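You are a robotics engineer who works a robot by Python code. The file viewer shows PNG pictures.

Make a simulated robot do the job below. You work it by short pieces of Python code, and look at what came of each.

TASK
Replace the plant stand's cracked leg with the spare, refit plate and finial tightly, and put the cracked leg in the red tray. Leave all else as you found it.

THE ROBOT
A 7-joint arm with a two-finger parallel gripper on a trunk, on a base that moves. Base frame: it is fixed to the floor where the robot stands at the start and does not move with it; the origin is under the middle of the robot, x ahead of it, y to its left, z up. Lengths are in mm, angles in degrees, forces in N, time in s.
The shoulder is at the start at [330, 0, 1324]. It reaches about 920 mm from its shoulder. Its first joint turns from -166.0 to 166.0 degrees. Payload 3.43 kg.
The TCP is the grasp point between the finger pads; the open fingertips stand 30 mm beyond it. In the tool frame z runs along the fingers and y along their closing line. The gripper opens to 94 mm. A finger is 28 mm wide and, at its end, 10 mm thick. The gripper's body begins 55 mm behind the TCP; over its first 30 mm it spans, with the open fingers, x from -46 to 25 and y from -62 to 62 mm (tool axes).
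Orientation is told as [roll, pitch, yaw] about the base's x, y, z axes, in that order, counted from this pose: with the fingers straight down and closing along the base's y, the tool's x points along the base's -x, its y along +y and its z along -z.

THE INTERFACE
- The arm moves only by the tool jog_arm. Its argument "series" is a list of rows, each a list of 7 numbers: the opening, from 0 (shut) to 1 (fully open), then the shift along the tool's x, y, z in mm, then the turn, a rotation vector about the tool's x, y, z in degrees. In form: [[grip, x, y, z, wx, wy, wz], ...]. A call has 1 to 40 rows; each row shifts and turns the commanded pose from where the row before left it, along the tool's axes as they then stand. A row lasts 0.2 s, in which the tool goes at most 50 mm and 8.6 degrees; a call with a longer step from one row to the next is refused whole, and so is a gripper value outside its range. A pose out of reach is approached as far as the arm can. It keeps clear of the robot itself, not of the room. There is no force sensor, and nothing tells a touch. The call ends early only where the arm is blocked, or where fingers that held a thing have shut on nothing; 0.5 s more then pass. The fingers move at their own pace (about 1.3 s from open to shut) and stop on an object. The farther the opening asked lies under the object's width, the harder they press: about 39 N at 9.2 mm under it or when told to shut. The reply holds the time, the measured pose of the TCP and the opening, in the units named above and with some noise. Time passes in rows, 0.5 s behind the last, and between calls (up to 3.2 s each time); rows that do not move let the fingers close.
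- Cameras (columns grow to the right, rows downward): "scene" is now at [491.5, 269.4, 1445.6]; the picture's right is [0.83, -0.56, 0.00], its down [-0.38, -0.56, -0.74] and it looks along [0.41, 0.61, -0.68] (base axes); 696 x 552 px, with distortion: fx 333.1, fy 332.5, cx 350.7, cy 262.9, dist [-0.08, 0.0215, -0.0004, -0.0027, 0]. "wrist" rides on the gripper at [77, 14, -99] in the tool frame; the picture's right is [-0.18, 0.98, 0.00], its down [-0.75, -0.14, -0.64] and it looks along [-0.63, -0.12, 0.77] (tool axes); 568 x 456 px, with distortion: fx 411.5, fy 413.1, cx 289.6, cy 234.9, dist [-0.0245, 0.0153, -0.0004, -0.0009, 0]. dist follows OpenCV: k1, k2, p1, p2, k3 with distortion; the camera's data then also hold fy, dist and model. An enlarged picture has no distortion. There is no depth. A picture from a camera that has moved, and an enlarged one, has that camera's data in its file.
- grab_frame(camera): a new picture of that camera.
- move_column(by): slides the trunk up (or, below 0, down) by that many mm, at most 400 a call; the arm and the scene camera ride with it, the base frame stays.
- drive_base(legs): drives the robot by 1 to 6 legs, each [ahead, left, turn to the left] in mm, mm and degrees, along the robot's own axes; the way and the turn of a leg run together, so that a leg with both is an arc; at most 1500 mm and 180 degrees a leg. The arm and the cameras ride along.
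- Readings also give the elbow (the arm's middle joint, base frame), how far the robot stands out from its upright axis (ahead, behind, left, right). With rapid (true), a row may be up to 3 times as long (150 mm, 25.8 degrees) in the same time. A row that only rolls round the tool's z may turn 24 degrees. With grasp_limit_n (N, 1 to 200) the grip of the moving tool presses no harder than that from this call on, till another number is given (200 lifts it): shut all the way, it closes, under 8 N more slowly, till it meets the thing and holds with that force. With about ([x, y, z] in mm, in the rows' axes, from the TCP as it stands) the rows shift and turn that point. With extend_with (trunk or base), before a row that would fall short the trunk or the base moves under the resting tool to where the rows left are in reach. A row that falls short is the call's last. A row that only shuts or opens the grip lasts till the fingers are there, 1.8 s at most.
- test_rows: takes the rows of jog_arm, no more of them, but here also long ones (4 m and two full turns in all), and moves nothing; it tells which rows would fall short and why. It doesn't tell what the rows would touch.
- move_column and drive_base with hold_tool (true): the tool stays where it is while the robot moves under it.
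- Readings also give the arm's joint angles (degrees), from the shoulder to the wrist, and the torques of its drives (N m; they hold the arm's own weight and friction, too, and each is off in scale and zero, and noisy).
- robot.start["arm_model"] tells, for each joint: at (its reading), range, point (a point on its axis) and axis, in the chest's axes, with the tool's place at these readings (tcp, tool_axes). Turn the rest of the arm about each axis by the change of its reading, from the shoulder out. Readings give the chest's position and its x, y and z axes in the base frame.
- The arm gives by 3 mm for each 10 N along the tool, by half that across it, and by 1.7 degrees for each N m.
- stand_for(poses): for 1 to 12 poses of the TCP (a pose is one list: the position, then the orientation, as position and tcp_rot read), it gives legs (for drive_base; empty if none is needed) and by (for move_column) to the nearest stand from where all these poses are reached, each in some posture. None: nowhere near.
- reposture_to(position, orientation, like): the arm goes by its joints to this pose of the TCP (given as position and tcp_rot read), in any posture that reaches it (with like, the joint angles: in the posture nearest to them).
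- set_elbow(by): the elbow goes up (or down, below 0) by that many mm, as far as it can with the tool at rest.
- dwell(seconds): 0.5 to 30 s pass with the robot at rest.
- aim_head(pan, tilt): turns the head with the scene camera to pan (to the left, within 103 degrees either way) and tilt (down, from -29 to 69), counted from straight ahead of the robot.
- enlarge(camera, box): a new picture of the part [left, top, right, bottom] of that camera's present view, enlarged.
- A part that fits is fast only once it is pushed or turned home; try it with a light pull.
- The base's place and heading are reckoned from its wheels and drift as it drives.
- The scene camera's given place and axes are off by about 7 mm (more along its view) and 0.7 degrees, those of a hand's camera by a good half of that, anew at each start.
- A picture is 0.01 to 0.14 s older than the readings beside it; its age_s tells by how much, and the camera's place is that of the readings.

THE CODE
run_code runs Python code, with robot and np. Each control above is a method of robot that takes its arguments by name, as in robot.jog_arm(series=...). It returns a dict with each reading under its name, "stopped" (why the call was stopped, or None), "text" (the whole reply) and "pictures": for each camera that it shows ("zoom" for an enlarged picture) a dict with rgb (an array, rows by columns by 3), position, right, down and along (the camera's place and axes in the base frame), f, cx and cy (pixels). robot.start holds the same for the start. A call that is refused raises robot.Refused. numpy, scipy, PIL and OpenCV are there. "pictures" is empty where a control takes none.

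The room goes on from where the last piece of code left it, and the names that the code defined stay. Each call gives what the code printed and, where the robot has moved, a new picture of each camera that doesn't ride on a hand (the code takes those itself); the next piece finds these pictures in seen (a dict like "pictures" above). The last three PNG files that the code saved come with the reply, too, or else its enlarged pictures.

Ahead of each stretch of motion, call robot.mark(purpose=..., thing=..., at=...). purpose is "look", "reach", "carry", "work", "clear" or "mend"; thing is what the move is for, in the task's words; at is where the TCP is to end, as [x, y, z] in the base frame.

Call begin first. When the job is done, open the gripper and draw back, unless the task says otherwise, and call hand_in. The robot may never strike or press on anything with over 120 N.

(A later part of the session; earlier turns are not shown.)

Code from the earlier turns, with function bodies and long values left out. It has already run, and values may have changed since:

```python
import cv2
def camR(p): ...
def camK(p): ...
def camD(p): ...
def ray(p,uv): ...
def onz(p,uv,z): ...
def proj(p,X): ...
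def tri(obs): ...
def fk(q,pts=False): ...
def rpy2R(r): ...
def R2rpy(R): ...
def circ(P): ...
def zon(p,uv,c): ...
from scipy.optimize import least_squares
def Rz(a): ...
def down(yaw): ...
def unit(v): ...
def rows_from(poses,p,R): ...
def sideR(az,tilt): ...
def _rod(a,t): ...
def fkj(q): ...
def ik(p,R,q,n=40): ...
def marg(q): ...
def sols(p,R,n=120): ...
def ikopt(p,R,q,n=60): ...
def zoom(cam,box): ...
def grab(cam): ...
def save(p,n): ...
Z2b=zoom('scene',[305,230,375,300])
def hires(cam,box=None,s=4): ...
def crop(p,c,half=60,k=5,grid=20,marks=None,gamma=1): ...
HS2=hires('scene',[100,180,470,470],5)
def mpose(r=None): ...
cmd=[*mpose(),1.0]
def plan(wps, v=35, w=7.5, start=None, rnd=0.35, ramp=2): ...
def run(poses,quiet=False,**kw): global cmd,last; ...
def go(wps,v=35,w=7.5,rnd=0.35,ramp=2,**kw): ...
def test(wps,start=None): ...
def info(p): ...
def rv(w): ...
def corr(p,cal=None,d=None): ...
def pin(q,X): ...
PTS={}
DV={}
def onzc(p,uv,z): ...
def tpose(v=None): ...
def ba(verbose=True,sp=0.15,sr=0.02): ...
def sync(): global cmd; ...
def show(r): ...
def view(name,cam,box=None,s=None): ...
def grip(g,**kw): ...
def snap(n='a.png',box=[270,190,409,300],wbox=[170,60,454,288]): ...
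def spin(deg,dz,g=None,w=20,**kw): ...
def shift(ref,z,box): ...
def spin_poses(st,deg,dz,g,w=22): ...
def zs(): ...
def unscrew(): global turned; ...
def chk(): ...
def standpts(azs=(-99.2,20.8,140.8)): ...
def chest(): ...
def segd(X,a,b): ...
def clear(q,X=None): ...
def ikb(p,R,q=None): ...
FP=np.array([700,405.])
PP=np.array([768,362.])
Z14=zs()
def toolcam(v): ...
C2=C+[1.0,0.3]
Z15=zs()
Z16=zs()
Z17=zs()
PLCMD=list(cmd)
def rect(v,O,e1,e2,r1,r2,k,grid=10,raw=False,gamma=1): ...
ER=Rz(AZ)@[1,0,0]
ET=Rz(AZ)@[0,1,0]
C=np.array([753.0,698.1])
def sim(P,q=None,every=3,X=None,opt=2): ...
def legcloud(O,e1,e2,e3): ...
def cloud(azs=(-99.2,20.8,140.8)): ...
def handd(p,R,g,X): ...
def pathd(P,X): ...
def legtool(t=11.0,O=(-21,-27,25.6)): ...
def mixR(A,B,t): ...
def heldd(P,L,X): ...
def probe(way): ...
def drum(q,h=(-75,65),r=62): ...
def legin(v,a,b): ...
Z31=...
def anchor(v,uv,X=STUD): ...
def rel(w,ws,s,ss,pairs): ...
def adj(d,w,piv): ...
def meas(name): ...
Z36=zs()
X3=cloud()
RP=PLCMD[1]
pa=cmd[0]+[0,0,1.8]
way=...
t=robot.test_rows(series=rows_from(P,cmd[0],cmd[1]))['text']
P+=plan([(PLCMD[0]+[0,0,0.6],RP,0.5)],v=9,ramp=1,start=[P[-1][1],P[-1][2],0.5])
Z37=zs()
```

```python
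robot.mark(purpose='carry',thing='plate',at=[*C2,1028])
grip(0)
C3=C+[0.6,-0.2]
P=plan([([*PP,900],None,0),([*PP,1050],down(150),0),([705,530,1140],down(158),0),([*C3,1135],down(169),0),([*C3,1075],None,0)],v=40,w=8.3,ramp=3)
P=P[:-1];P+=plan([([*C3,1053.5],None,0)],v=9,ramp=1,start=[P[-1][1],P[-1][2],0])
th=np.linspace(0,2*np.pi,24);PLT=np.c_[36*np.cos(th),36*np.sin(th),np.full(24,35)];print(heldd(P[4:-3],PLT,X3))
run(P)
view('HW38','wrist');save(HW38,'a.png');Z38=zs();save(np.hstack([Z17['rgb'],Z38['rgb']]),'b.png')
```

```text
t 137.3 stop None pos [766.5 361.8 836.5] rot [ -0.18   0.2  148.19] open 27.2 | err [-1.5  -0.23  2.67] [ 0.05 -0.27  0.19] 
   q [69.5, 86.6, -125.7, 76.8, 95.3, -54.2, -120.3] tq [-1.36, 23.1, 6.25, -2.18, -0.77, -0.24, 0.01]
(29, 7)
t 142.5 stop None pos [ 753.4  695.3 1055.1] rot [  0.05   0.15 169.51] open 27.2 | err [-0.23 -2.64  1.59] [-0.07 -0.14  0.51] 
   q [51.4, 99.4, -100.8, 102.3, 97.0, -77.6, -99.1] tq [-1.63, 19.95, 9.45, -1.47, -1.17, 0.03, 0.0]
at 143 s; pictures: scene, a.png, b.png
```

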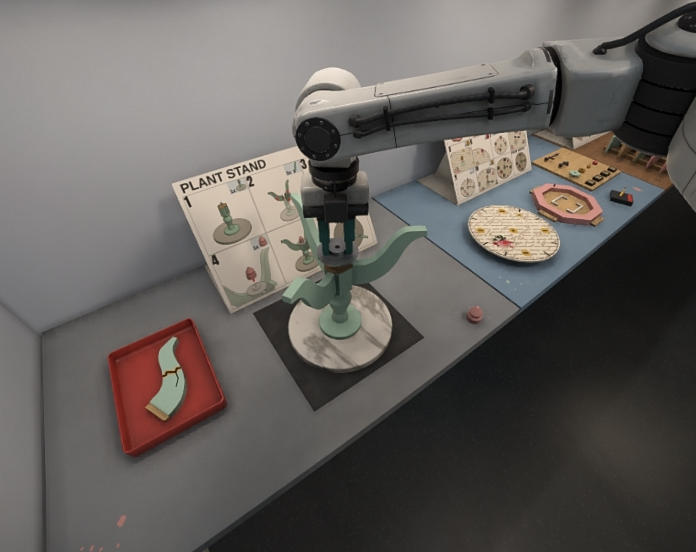

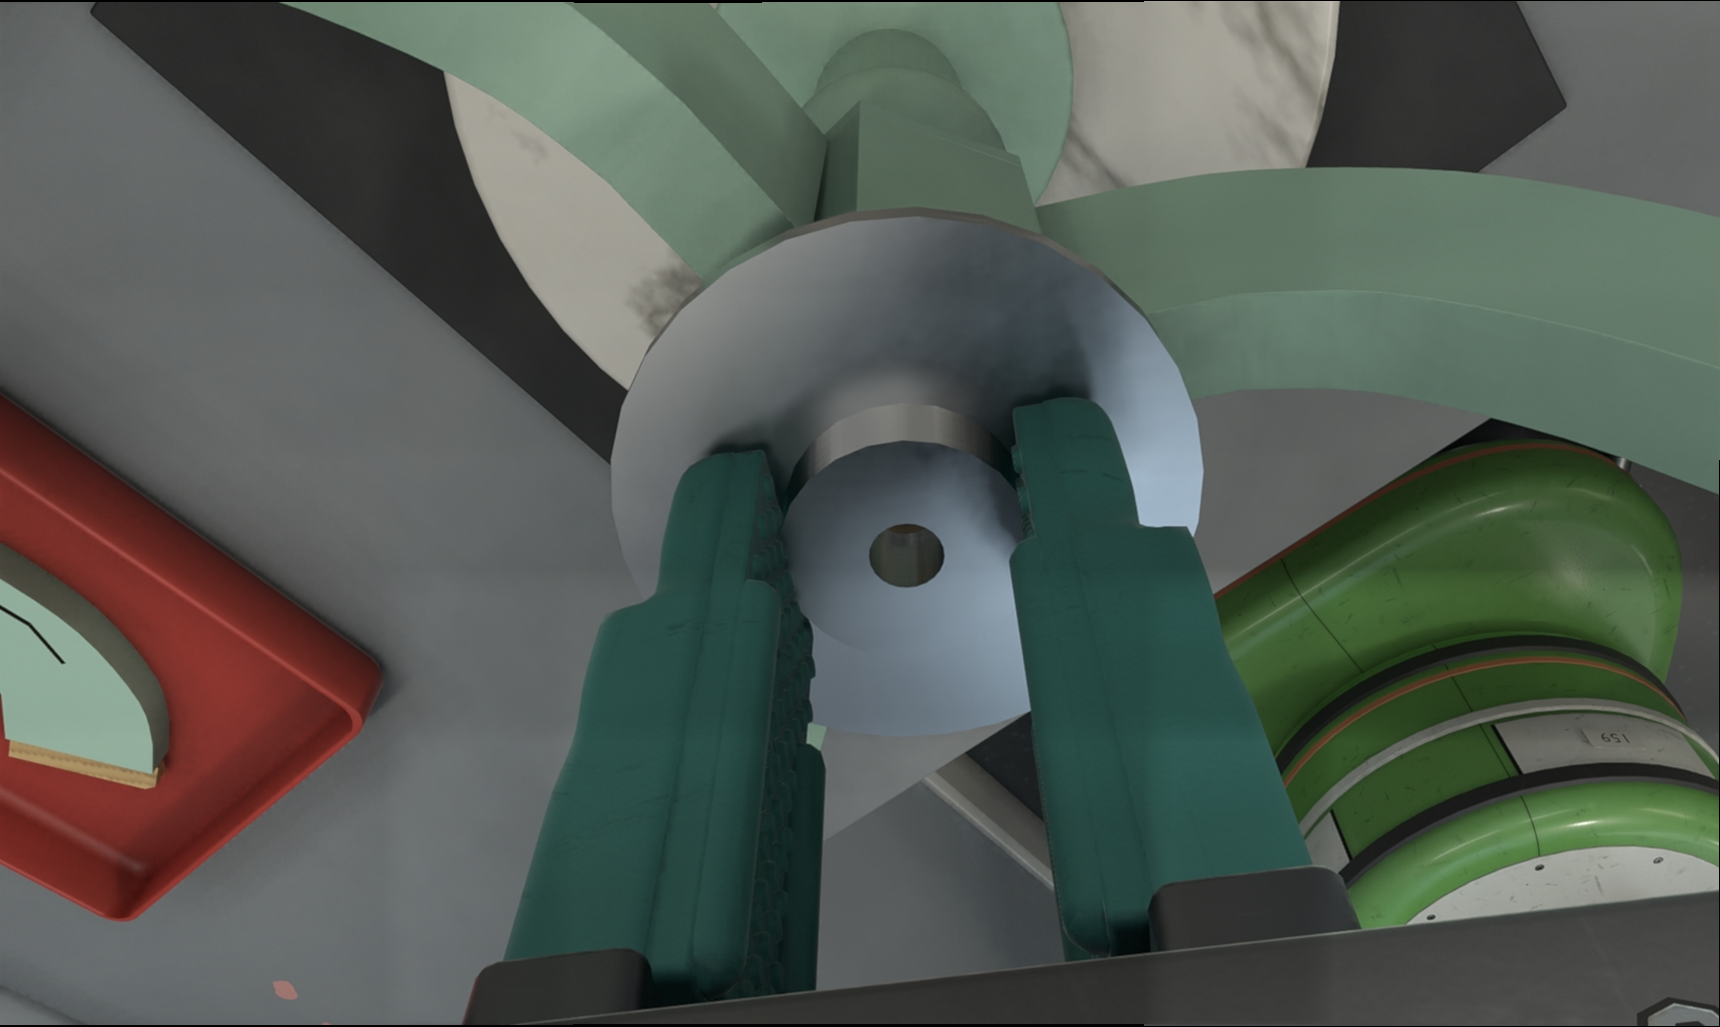

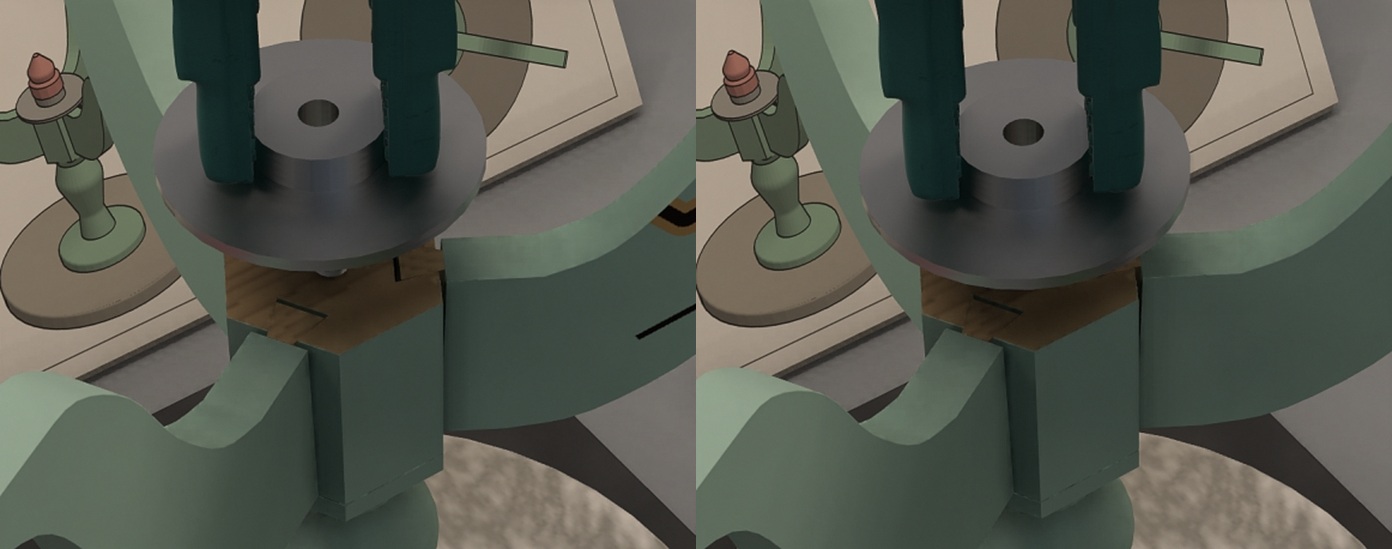

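```python
def near(ref,c,v,guess,h=22,s=40):
    x,y=int(round(c[0])),int(round(c[1]));y0=max(y-h,3);T=cv2.cvtColor(ref['rgb'][y0:y+h,x-h:x+h],cv2.COLOR_RGB2GRAY)
    X0,Y0=max(int(guess[0])-h-s,0),max(int(guess[1])-h-s,0);I=cv2.cvtColor(v['rgb'][Y0:int(guess[1])+h+s,X0:int(guess[0])+h+s],cv2.COLOR_RGB2GRAY)
    m=cv2.matchTemplate(I,T,cv2.TM_CCOEFF_NORMED);j,i=np.unravel_index(m[1:-1,1:-1].argmax(),m[1:-1,1:-1].shape);j+=1;i+=1
    sub=lambda a,b,c:0.5*(a-c)/(a-2*b+c)
    return np.array([X0+i+sub(*m[j,i-1:i+2])+c[0]-(x-h),Y0+j+sub(*m[j-1:j+2,i])+c[1]-y0]),m[j,i]
WA={'hb':(HW17,(873,92)),'M1':(HW17,(1568,99)),'trc':(HW15,(343,775))}
PTS['trc']=tri([(corr(HW15,d=DV['HW15']),(343,775)),(corr(HW14,d=DV['HW14']),near(HW15,(343,775),HW14,(378,694))[0]),(corr(HS2),(674,1138))])[0]
def wloc(v):
    ob=[]
    for k,(ref,c) in WA.items():
        uv,qq=near(ref,c,v,pin(corr(v),PTS[k]))
        if qq>0.8: ob.append((PTS[k],uv))
        else: print('miss',k,qq)
    s=least_squares(lambda d:np.r_[d/([1.2]*3+[0.1]*3),np.concatenate([(pin(corr(v,d=d),X)-uv)/0.7 for X,uv in ob])],np.zeros(6));return corr(v,d=s.x)
q=anchor(Z37,np.array((327.2,194.7))+shift(Z31,Z37,[300,180,355,230])[0]);HX=onz(q,(339,353),993)
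def sloc(s):
    uv,qq=near(Z37,(345,510),s,(345,510),30,25);return anchor(s,uv,HXB)
HXB=zon(q,(345,510),HX[:2])
def offs(w,u1,s,u2):
    X,e=tri([(wloc(w),u1),(sloc(s),u2)]);return X-np.r_[C,0],e
print('stud15',offs(HW15,(918,605),Z15,np.array((327.2,194.7))+shift(Z31,Z15,[312,184,344,208])[0]))
print('stud14',offs(HW14,(907.5,428),Z14,(327.8,189.7)),offs(HW15,(918,605),Z15,(327.8,194)))
print('hole17',offs(HW17,(906.5,557.5),Z17,(318.5,113)))
print('hole38',offs(HW38,(906.7,555.3),Z38,near(Z17,(318.5,113),Z38,(327,132),28)[0]))
```

```text
stud15 (array([   3.2 ,    9.51, 1017.58]), [array([-100.9,   15.2]), array([51. ,  1.3])])
stud14 (array([   6.09,    3.69, 1024.94]), [array([-52.2,   7.5]), array([30.6,  0.6])]) (array([   6.95,    3.52, 1024.25]), [array([-63.7,   8.6]), array([30.1,  0.9])])
hole17 (array([   7.74,    4.62, 1046.92]), [array([-61.2,   8.6]), array([31.6,  1.1])])
hole38 (array([   7.2 ,    2.87, 1040.57]), [array([-60.8,   8.2]), array([31.3,  0.9])])
at 143 s; pictures: none, as the robot has not moved
```

```python
print(shift(Z31,Z37,[300,180,355,230]),near(Z31,(327.2,194.7),Z37,(327,194),16,10),HX,HXB,PTS['trc'],PTS['hb'])
for v in (HW14,HW15,HW17,HW38):
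    print([(k,pin(corr(v),PTS[k]).round(1),near(ref,c,v,pin(corr(v),PTS[k]))) for k,(ref,c) in WA.items()],wloc(v)['position']-corr(v)['position'])
for s in (Z14,Z15,Z17,Z38): print(near(Z37,(345,510),s,(345,510),30,25),sloc(s)['position']-corr(s)['position'])
save(Z37,'a.png')
```

```text
(array([53.81, 45.76]), np.float32(0.5979069)) (array([326.37, 190.54]), np.float32(0.8219171)) [742.74 710.56 993.  ] [742.76 710.69 939.75] [632.25 937.82 829.47] [780.47 692.42 940.3 ]
[('hb', array([865.4,  65.7]), (array([868.37,  69.29]), np.float32(0.97462726))), ('M1', array([1554.4,   82.3]), (array([1557.17,   83.83]), np.float32(0.9964736))), ('trc', array([377.4, 694.7]), (array([377.73, 696.37]), np.float32(0.9703184)))] [ 0.64  0.34 -0.96]
[('hb', array([863.4, 147.8]), (array([870.81, 143.06]), np.float32(0.95004106))), ('M1', array([1618.7,  132.6]), (array([1625.18,  129.44]), np.float32(0.993923))), ('trc', array([340.2, 773.8]), (array([343., 775.]), np.float32(0.99999684)))] [-0.52  1.35 -0.48]
[('hb', array([870. ,  96.5]), (array([873.  ,  92.02]), np.float32(0.99998504))), ('M1', array([1566.4,  100.6]), (array([1568.,   99.]), np.float32(0.9999992))), ('trc', array([374.5, 715.9]), (array([375.24, 713.26]), np.float32(0.9757942)))] [-0.35  0.61  0.52]
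[('hb', array([855.7, 106.8]), (array([860.32, 100.44]), np.float32(0.9840618))), ('M1', array([1563.5,  110.5]), (array([1565.61,  104.58]), np.float32(0.9930901))), ('trc', array([356.8, 724.1]), (array([358.42, 721.1 ]), np.float32(0.970996)))] [-0.15  1.11  0.42]
(array([346.04, 509.19]), np.float32(0.9239363)) [10.84 10.23  7.43]
(array([345.66, 513.35]), np.float32(0.91145426)) [10.94 10.11  7.52]
(array([346.29, 512.76]), np.float32(0.9230463)) [10.87 10.25  7.43]
(array([345.66, 509.86]), np.float32(0.918069)) [10.86 10.16  7.46]
at 143 s; pictures: a.png
```

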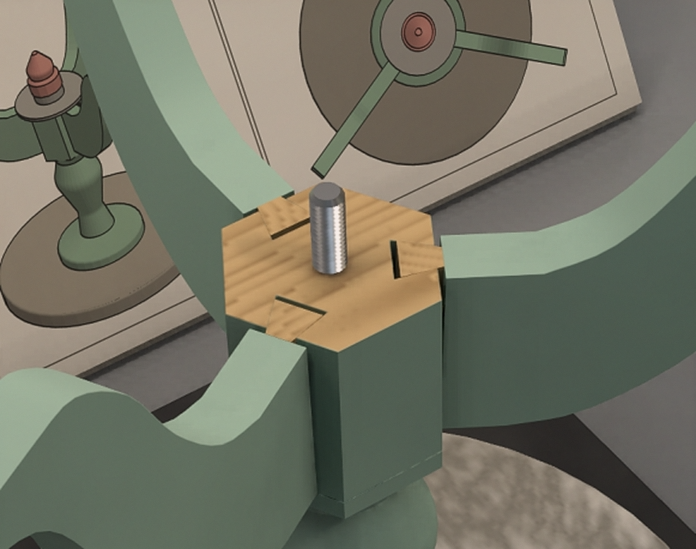

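```python
q=anchor(Z37,(326.6,190.8));HX=onz(q,(338,351),993);HXB=zon(q,(345,510),HX[:2]);print(HX,HXB)
print('stud14',offs(HW14,(907.5,428),Z14,(327.8,189.7)));print('stud15',offs(HW15,(918,605),Z15,(327.6,194)))
print('hole17',offs(HW17,(906.5,557.5),Z17,(318.5,113)))
print('hole38',offs(HW38,(906.7,555.3),Z38,near(Z17,(318.5,113),Z38,(327,132),28)[0]))
```

```text
[725.62 702.44 993.  ] [725.61 702.38 940.07]
stud14 (array([  -0.05,   -0.62, 1014.92]), [array([-4.4,  0.6]), array([2.7, 0.1])])
stud15 (array([  -0.26,   -0.51, 1015.31]), [array([-4.4,  0.6]), array([2.2, 0.1])])
hole17 (array([   0.91,    0.51, 1037.79]), [array([-5.1,  0.7]), array([2.8, 0.1])])
hole38 (array([   0.31,   -1.26, 1031.43]), [array([-5. ,  0.7]), array([2.7, 0.1])])
at 143 s; pictures: none, as the robot has not moved
```

```python
p=cmd[0]+[-0.4,0.7,-1.5]
run([(0,p,cmd[1])]+plan([(p-[0,0,8],None,0)],v=2.5,ramp=0,start=[p,cmd[1],0]))
view('HW39','wrist');Z39=zs();save(np.hstack([HW39['rgb'][200:749,550:1250],Z39['rgb']]),'a.png')
print('hole',offs(HW39,(906.7,555.3),Z39,near(Z38,near(Z17,(318.5,113),Z38,(327,132),28)[0],Z39,(327,165),50)[0]))
```

```text
t 143.8 stop None pos [ 753.1  696.8 1045. ] rot [  0.17   0.05 169.47] open 27.2 | err [-0.11 -1.77  0.99] [-0.18 -0.02  0.47] 
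   q [51.1, 98.9, -102.1, 102.2, 96.3, -76.5, -98.9] tq [-1.64, 20.78, 10.13, -0.09, -1.11, 0.03, -0.02]
hole (array([  -0.17,   -0.51, 1022.08]), [array([-4.4,  0.6]), array([2.4, 0.1])])
at 144 s; pictures: scene, a.png
```

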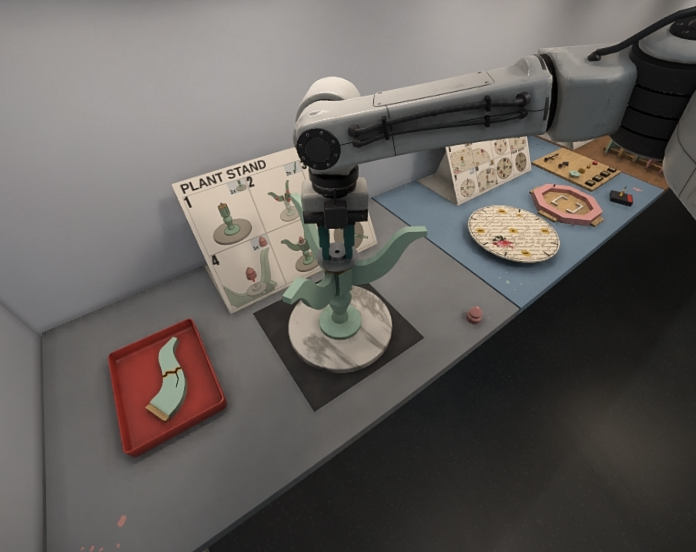

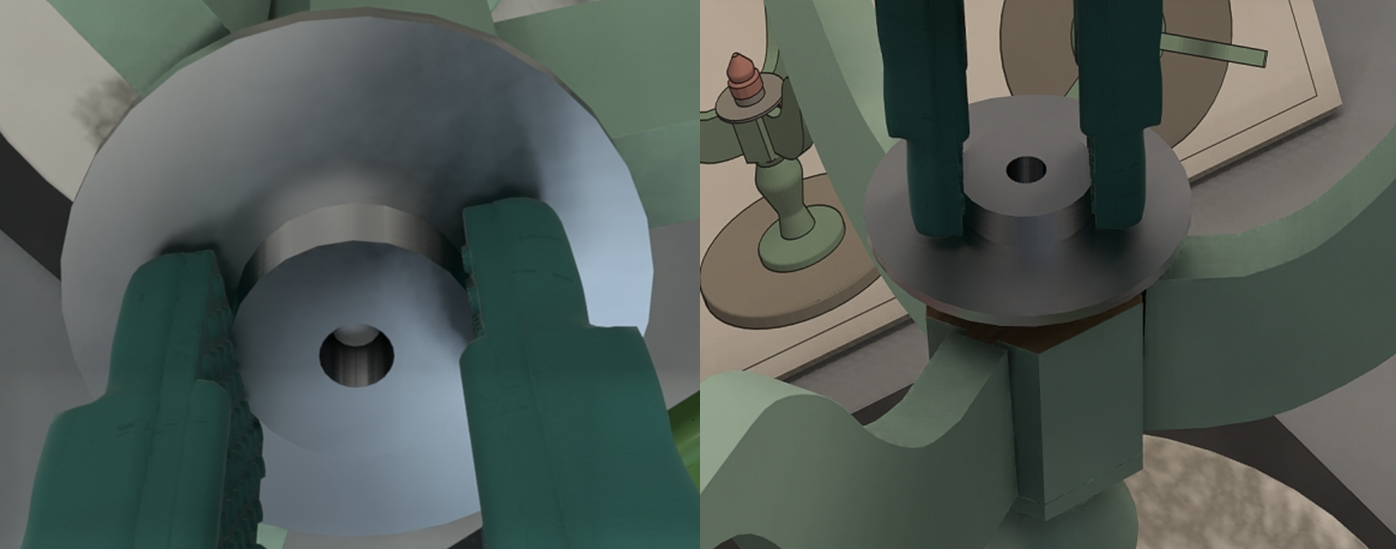

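```python
CC=cmd[0][:2].copy()
go([(cmd[0]-[0,0,18.0],None,0)],v=4.5,ramp=1)
view('HW40','wrist');Z40=zs();save(np.hstack([HW40['rgb'][200:749,550:1250],Z40['rgb'],Z16['rgb']]),'a.png')
print(shift(Z16,Z40,[300,440,460,535]),shift(Z16,Z40,[200,320,460,390]))
```

```text
t 145.0 stop None pos [ 752.3  696.6 1029. ] rot [  0.13   0.18 169.39] open 27.2 | err [-0.94 -2.04  3.03] [-0.16 -0.15  0.39] 
   q [51.0, 97.4, -103.2, 102.1, 94.5, -75.6, -98.6] tq [0.29, 18.82, 9.0, -0.26, -1.06, 0.05, 0.01]
(array([-0.05, -0.5 ]), np.float32(0.9968717)) (array([ 2.34, -2.21]), np.float32(0.9586024))
at 145 s; pictures: scene
```

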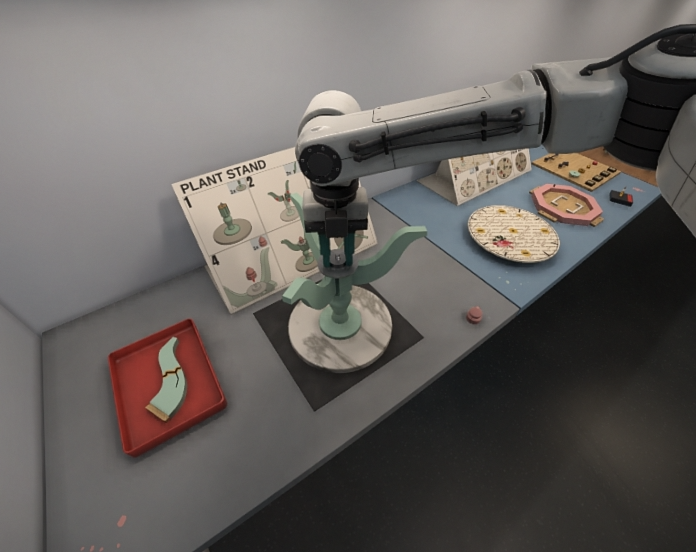

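```python
robot.mark(purpose='clear',thing='plate',at=[*CC,1130])
run([(0.5,cmd[0]+[0,0,0.6],cmd[1])]*1+[(0.5,cmd[0]+[0,0,0.6],cmd[1])])
view('HW41','wrist');Z41=zs();save(np.hstack([Z15['rgb'],Z41['rgb']]),'a.png');save(np.hstack([HW15['rgb'][200:749,550:1250],HW41['rgb'][200:749,550:1250]]),'b.png')
print(shift(Z15,Z41,[300,440,460,535]),shift(Z15,Z41,[200,320,460,390]))
```

```text
t 146.2 stop None pos [ 753.6  696.9 1028.9] rot [ -0.04   0.3  169.5 ] open 47.6 | err [ 0.35 -1.74  2.31] [-0.02 -0.3   0.5 ] 
   q [51.1, 97.3, -103.2, 102.1, 94.3, -75.5, -98.6] tq [-0.72, 20.89, 9.89, -0.11, -1.12, -0.24, -0.04]
(array([ 0.11, -0.76]), np.float32(0.9970587)) (array([ 0.1 , -1.19]), np.float32(0.985116))
at 146 s; pictures: scene, a.png, b.png
```

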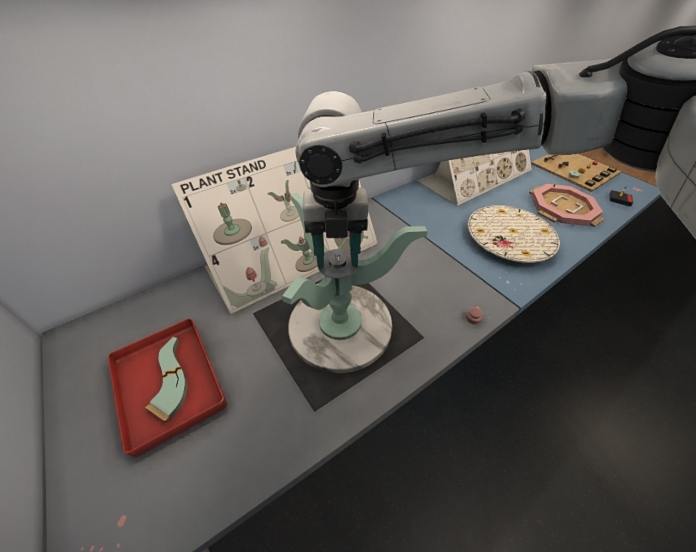

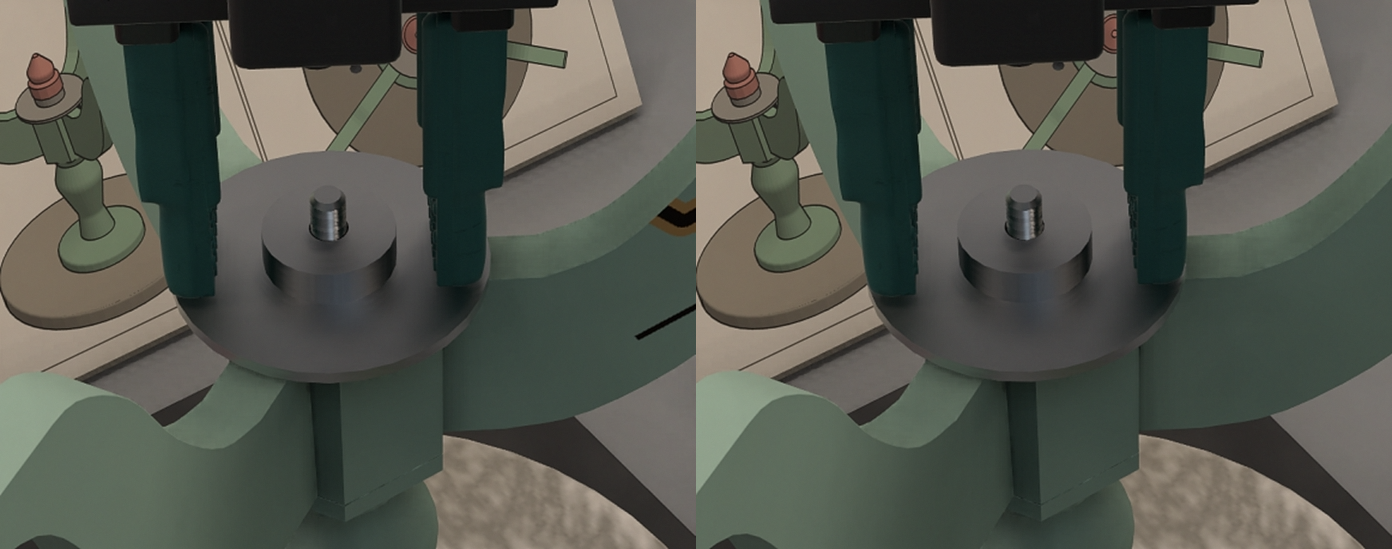

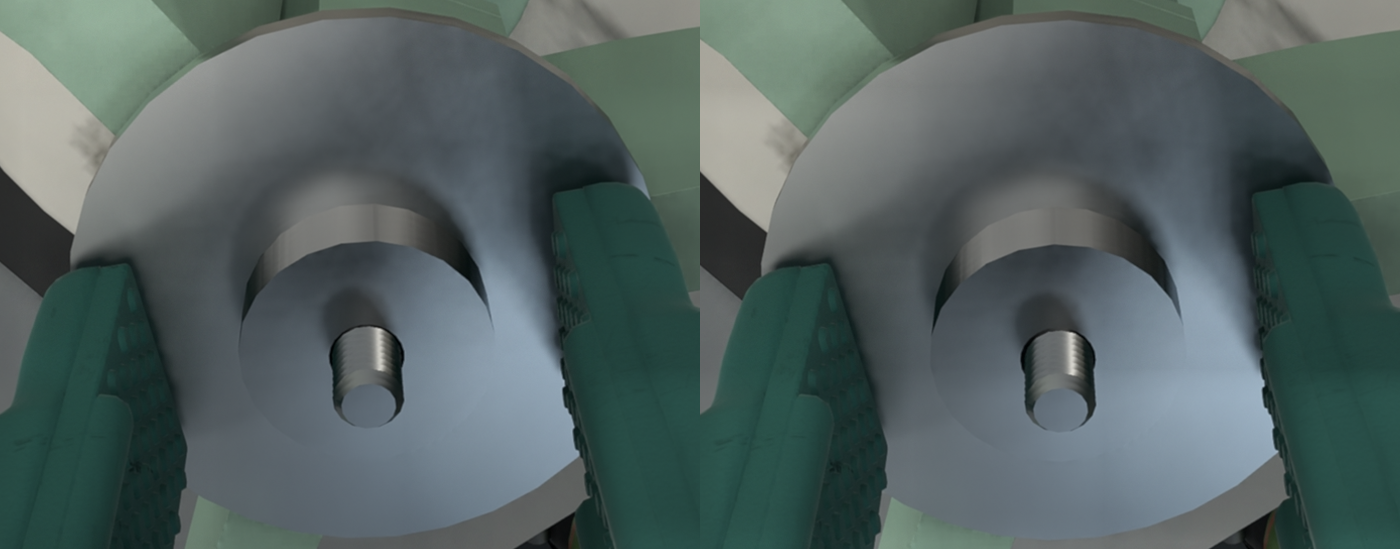

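```python
robot.mark(purpose='reach',thing='finial',at=[*FP,831])
P=plan([([*CC,1125],None,0.5),([690,540,1130],down(152),0.5),([*FP,1040],down(138),0.5),([*FP,920],down(133),0.5),([*FP,865],None,0.5)],v=42,w=8.3,ramp=3)
P=P[:-1];P+=plan([([*FP,830.3],None,0.5)],v=12,ramp=2,start=[P[-1][1],P[-1][2],0.5]);print(pathd(P[3:-8],X3))
run(P)
view('HW42','wrist',[200,40,420,280]);save(np.hstack([HW13['rgb'],HW42['rgb']]),'a.png');print(near(HW13,(309,619),HW42,(309,619),40,30))
```

```text
{'fing': (21, 5), 'body': (67, 8), 'cam': (134, 5)}
t 151.3 stop None pos [700.1 403.5 831. ] rot [ -0.17   0.13 133.41] open 47.6 | err [ 0.12 -1.5   0.67] [ 0.02 -0.21  0.41] 
   q [81.0, 81.6, -120.5, 97.4, 76.0, -61.1, -90.0] tq [-1.15, 19.53, 8.27, 1.72, -1.01, -0.05, -0.02]
(array([309.06, 618.83]), np.float32(0.9967737))
at 151 s; pictures: scene, a.png
```

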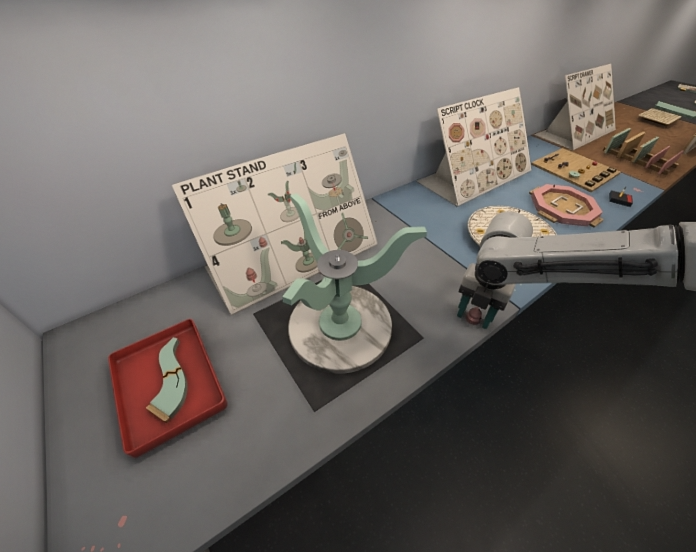

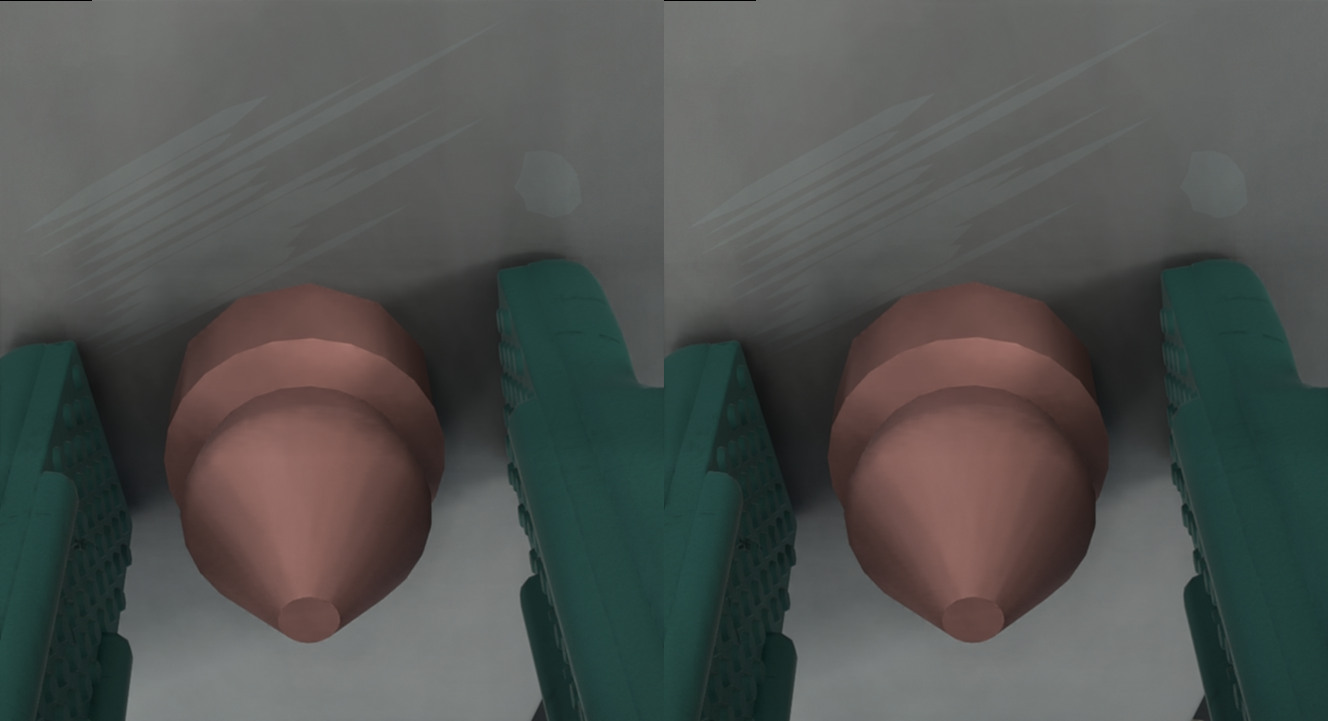

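```python
robot.mark(purpose='carry',thing='finial',at=[*CC,1043])
grip(0)
P=plan([([*FP,900],None,0),([*FP,1050],down(140),0),([685,540,1135],down(155),0),([*CC,1135],down(169),0),([*CC,1072],None,0)],v=40,w=8.3,ramp=3)
P=P[:-1];P+=plan([([*CC,1049.0],None,0)],v=9,ramp=1,start=[P[-1][1],P[-1][2],0])
run(P)
view('HW43','wrist');Z43=zs();save(np.hstack([HW43['rgb'][231:780,550:1250],Z43['rgb']]),'a.png');save(np.hstack([crop(Z43,(323,40),35,8,10,gamma=0.5),crop(HW43,(914,742),35,8,10,gamma=0.6)]),'b.png')
```

```text
t 152.5 stop None pos [700.5 404.7 831.7] rot [ -0.08   0.03 133.46] open 30.2 | err [ 0.54 -0.33  1.37] [ 0.03 -0.08  0.46] 
   q [81.0, 81.5, -120.5, 97.3, 76.1, -61.2, -90.1] tq [-0.07, 20.31, 7.91, 1.78, -0.86, 0.04, 0.06]
t 157.5 stop None pos [ 752.5  696.8 1050.6] rot [ -0.15   0.04 169.2 ] open 30.2 | err [-0.7  -1.79  1.58] [ 0.14 -0.07  0.2 ] 
   q [51.3, 99.4, -101.5, 102.3, 96.9, -76.7, -98.7] tq [-0.79, 20.3, 9.02, -0.53, -1.15, 0.12, -0.04]
at 157 s; pictures: scene, a.png, b.png
```

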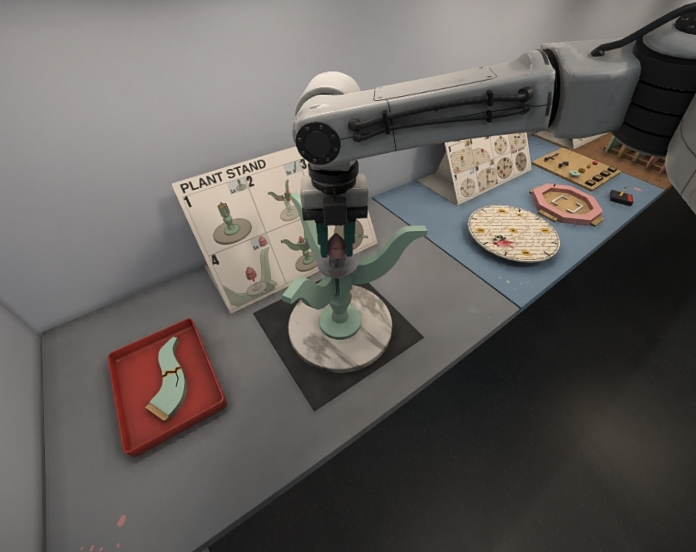

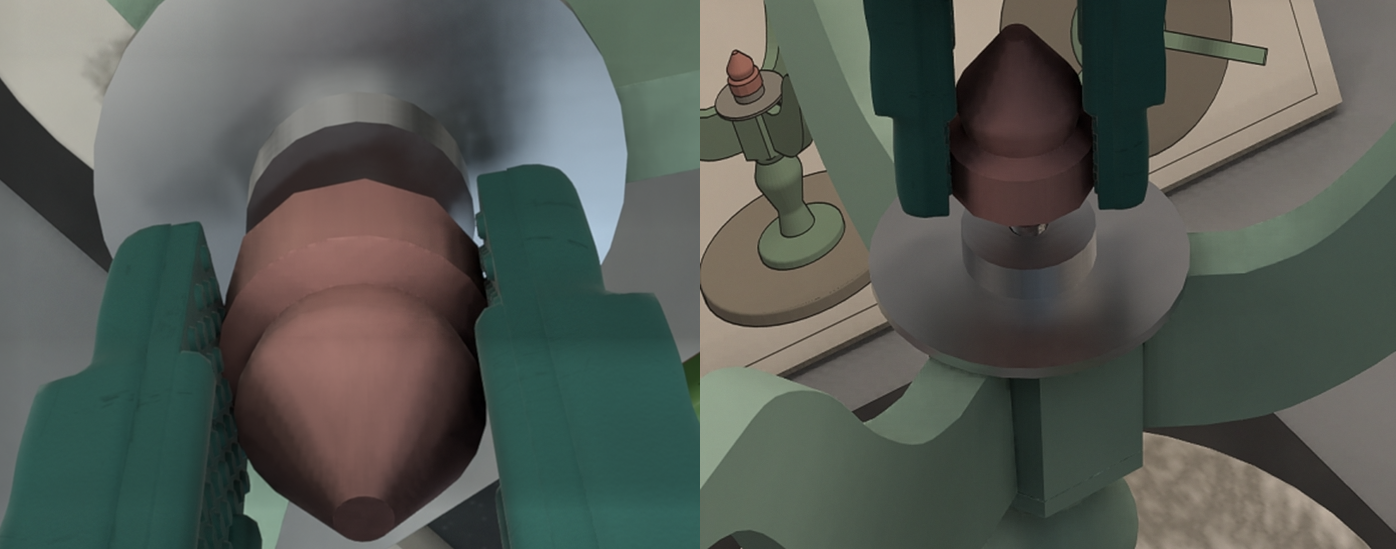

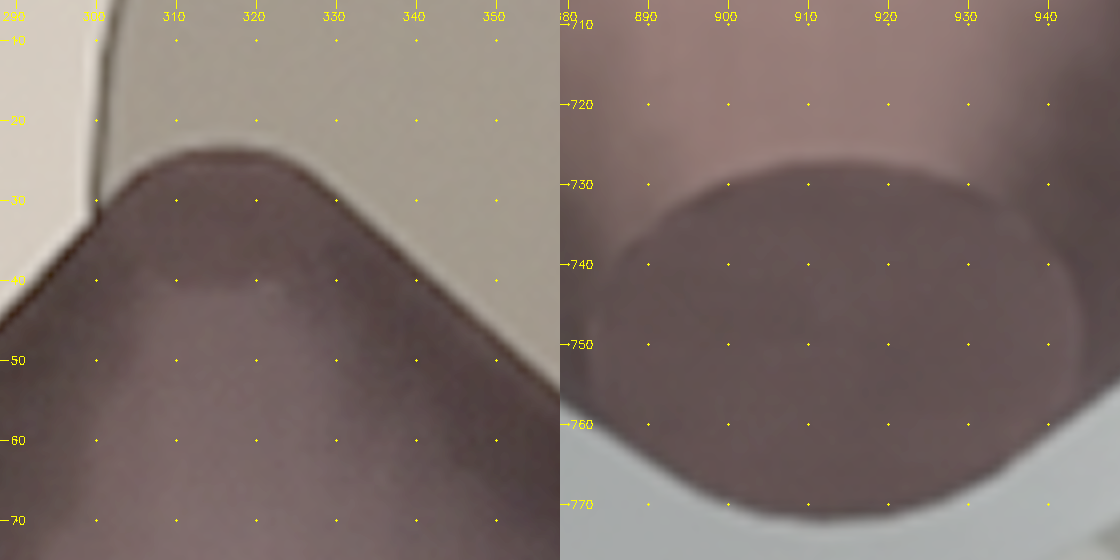

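```python
print('tip',offs(HW43,(913.5,749.5),Z43,(315.8,32.5)))
print('ref tip seated',zon(sloc(Z2b),(322.5,96),C)-np.r_[C,0])
w=wloc(HW43)
for z in (1018,1019,1020):
    V=onz(w,[[795,464],[845,424],[916,410],[983,427],[1025,473]],z);s=least_squares(lambda c:np.linalg.norm(V[:,:2]-c,axis=1)-16,C);print(z,s.x-C,s.fun)
save(np.hstack([crop(Z43,(322,185),85,4.5,10,gamma=0.6),crop(HW43,(910,440),127,3.012,20,gamma=0.6)]),'b.png')
```

```text
tip (array([  -0.86,    0.51, 1060.03]), [array([-6.2,  0.8]), array([2.9, 0.1])])
ref tip seated [   0.03    0.16 1044.81]
1018 [-1.95  0.25] [ 0.12 -0.09 -0.13  0.2  -0.04]
1019 [-1.5   0.11] [ 0.08 -0.08 -0.1   0.2  -0.09]
1020 [-1.05 -0.03] [ 0.03 -0.07 -0.07  0.21 -0.13]
at 157 s; pictures: b.png
```

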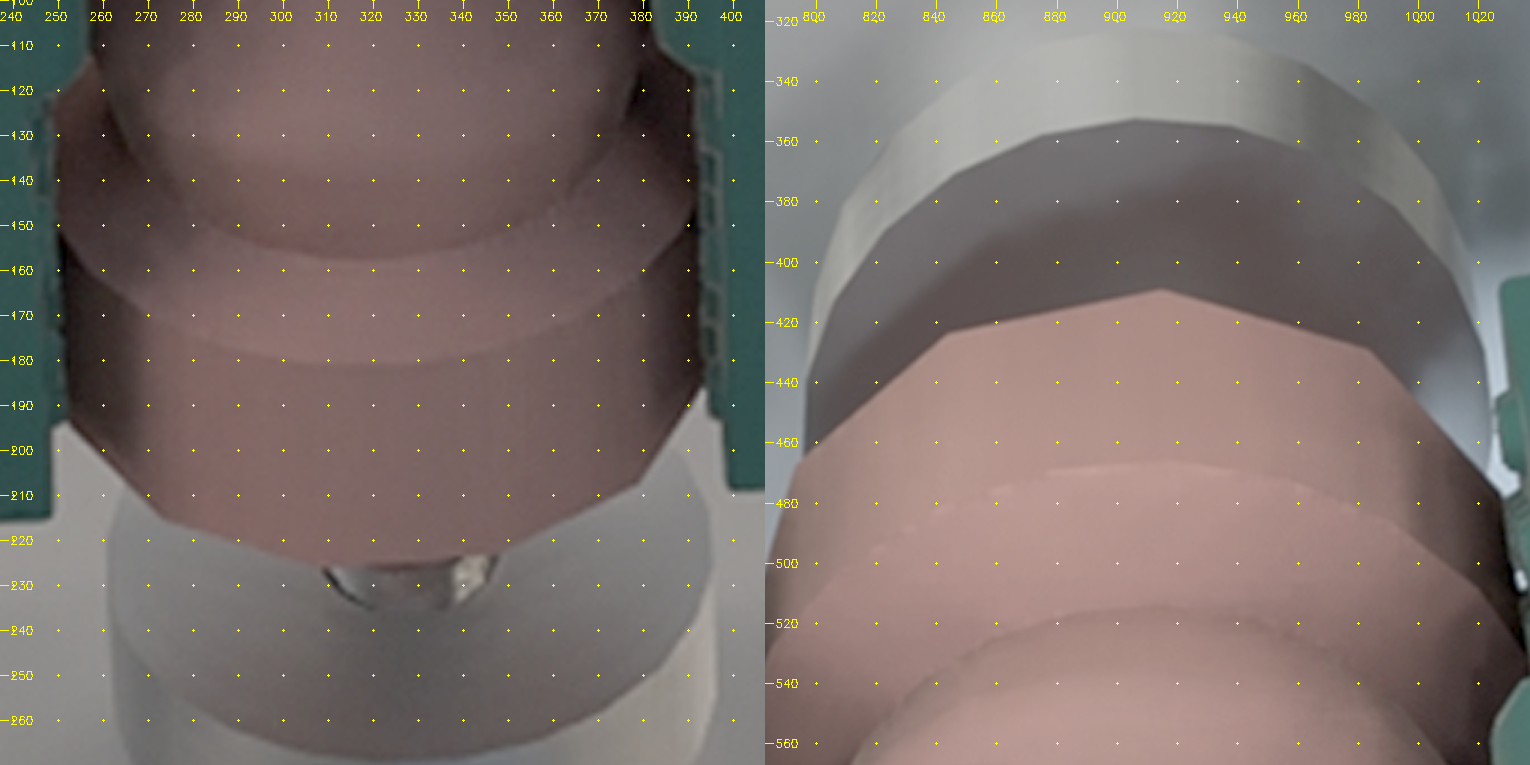

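```python
def ftip(name):
    w=view(name,'wrist');s=zs();u,qq=near(Z43,(315.8,32.5),s,(318,32.5+(1049-cmd[0][2])*3.7),26,25);u1,q1=near(HW43,(913.5,749.5),w,(913.5,749.5),45,25)
    X,e=offs(w,u1,s,u);q=wloc(w);T=toolcam(w);Xt=T['position']+T['R']@((X+np.r_[C,0]-q['position'])@q['R'])
    print('tip off',X-[-0.15,-0.57,1045],'in tool',Xt,u,qq,u1,q1)
    save(np.hstack([w['rgb'][231:780,550:1250],s['rgb']]),'a.png');return s,Xt
p=cmd[0]+[0.7,-1.0,-2]
run([(0,p,cmd[1]),(0,p-[0,0,1.8],cmd[1])])
Z44,Xt=ftip('HW44')
```

```text
t 158.1 stop None pos [ 753.3  696.3 1048. ] rot [  0.01   0.16 169.26] open 30.2 | err [-0.58 -1.26  2.79] [-0.04 -0.15  0.26] 
   q [51.3, 99.0, -101.7, 102.3, 96.5, -76.6, -98.8] tq [-1.09, 20.36, 8.79, -0.67, -1.14, -0.03, 0.13]
tip off [-0.82 -0.02 11.44] in tool [-0.71 -0.71 -8.9 ] [321.61  45.46] 0.8729934 [913.43 749.59] 0.98942345
at 158 s; pictures: scene, a.png
```

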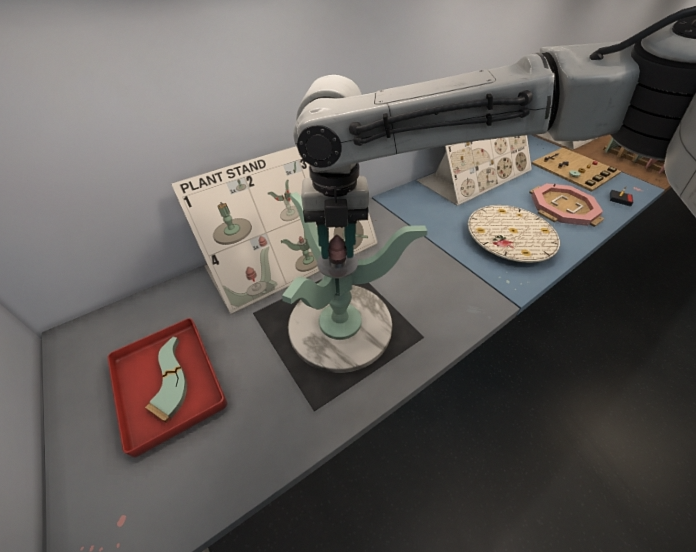

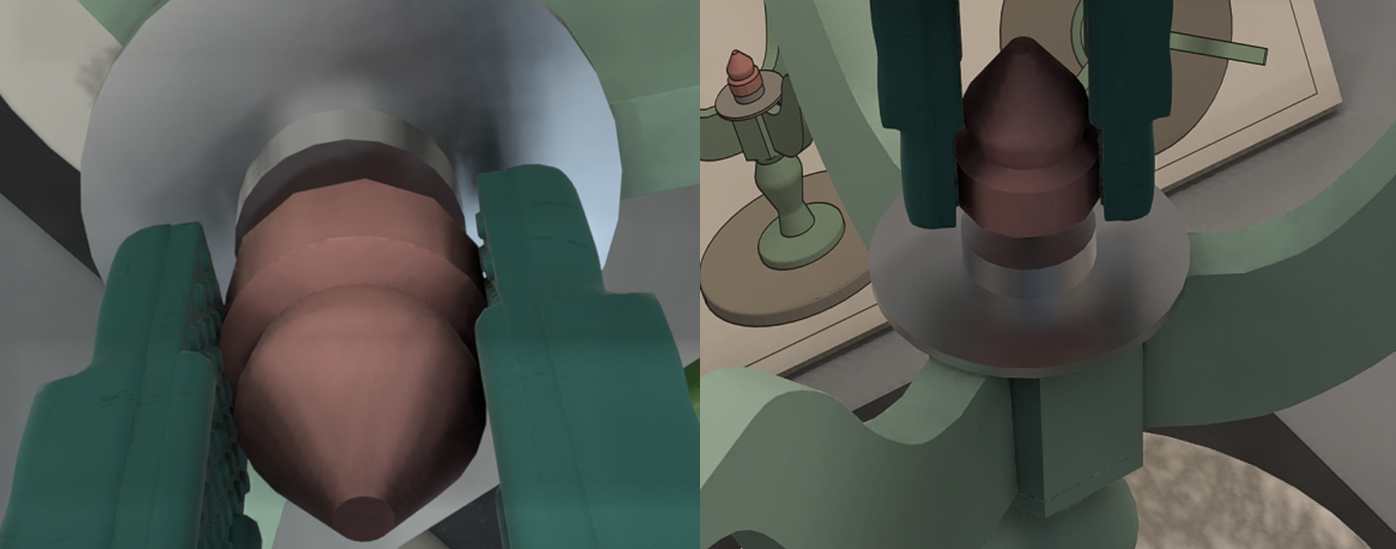

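```python
p=cmd[0]+[0.5,0,-1]
run([(0,p-[0,0,k],cmd[1]) for k in (0,1.5,3,4.5,5.8)])
Z45,Xt=ftip('HW45')
```

```text
t 159.3 stop None pos [ 754.1  695.6 1041.6] rot [ -0.12   0.05 169.23] open 30.2 | err [-0.3  -1.96  3.16] [ 0.11 -0.07  0.23] 
   q [51.1, 98.9, -102.8, 102.1, 96.2, -75.5, -98.8] tq [-0.1, 18.12, 8.21, 0.06, -1.13, -0.24, -0.14]
tip off [-0.11  0.21  5.19] in tool [-0.61 -0.81 -8.82] [320.31  72.24] 0.90106475 [913.4  748.32] 0.9792948
at 159 s; pictures: scene, a.png
```

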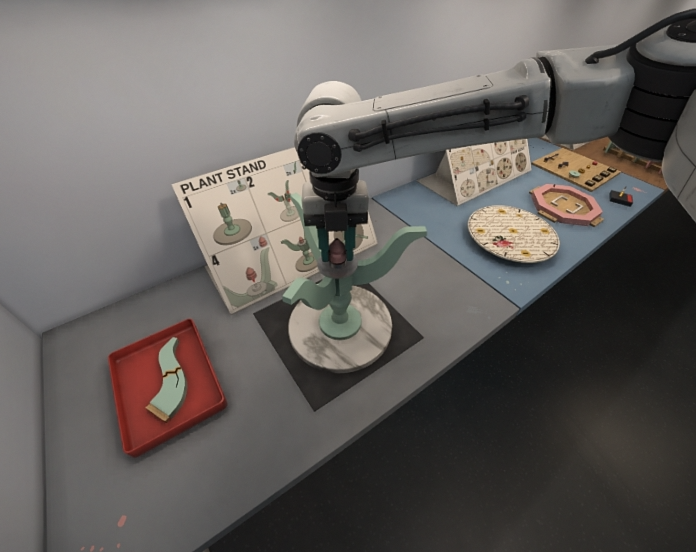

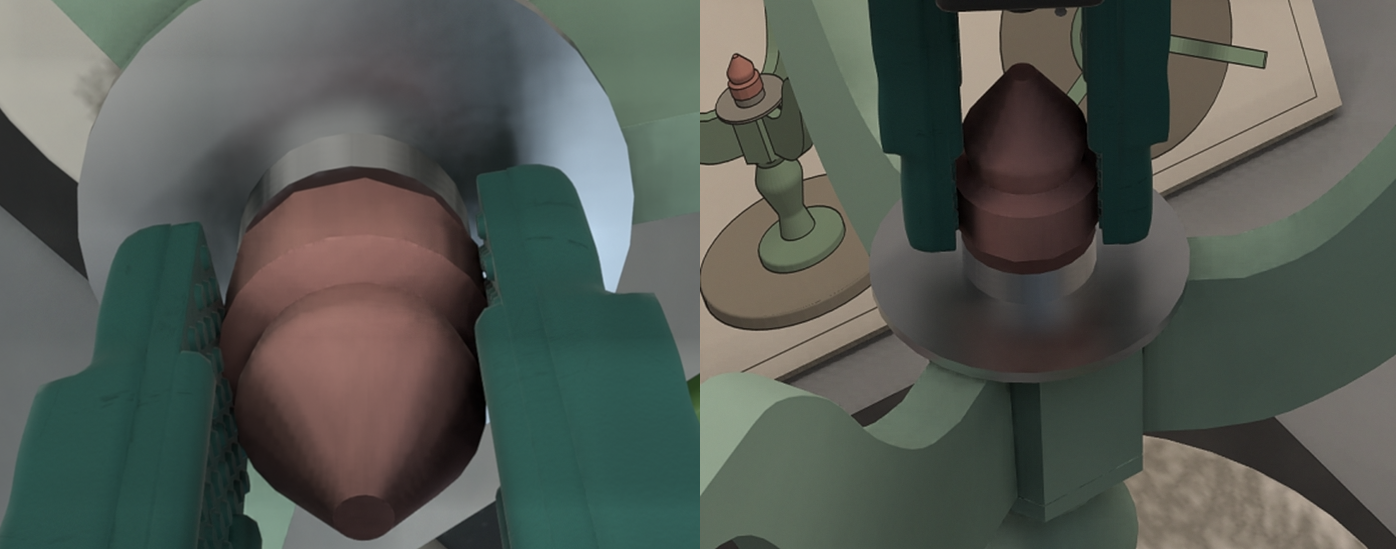

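```python
robot.mark(purpose='work',thing='finial',at=[*C,1036])
CS=np.array([753.4,698.1])
def spin_to(st,deg,pend,g,w=22):
    n=int(np.ceil(abs(deg)/w))+1;pr=np.ones(n);pr[0]=pr[-1]=0.5;s=np.cumsum(pr)/pr.sum()
    return [(g,st[0]+(np.array(pend)-st[0])*t,st[1]@Rz(-deg*t)) for t in s]
P=spin_to(cmd,-24,[753.9,697.8,cmd[0][2]-0.2],0,8)
P+=spin_to([P[-1][1],P[-1][2]],-240,[*CS,cmd[0][2]-1.2],0,18)
try: run(P)
except robot.Refused as e: print('refused',e)
back_t=264
view('HW46','wrist');Z46=zs();save(np.hstack([HW46['rgb'][231:780,550:1250],Z46['rgb']]),'a.png')
```

```text
t 163.6 stop None pos [ 753.4  698.9 1040.3] rot [ -0.01   0.2  -94.87] open 30.2 | err [0.02 0.81 3.14] [ 0.2  -0.01  0.13] 
   q [46.8, 109.5, -114.2, 101.5, 106.4, -63.5, 162.6] tq [-0.11, 18.52, 5.78, -3.3, -1.32, -0.05, -0.04]
at 164 s; pictures: scene, a.png
```

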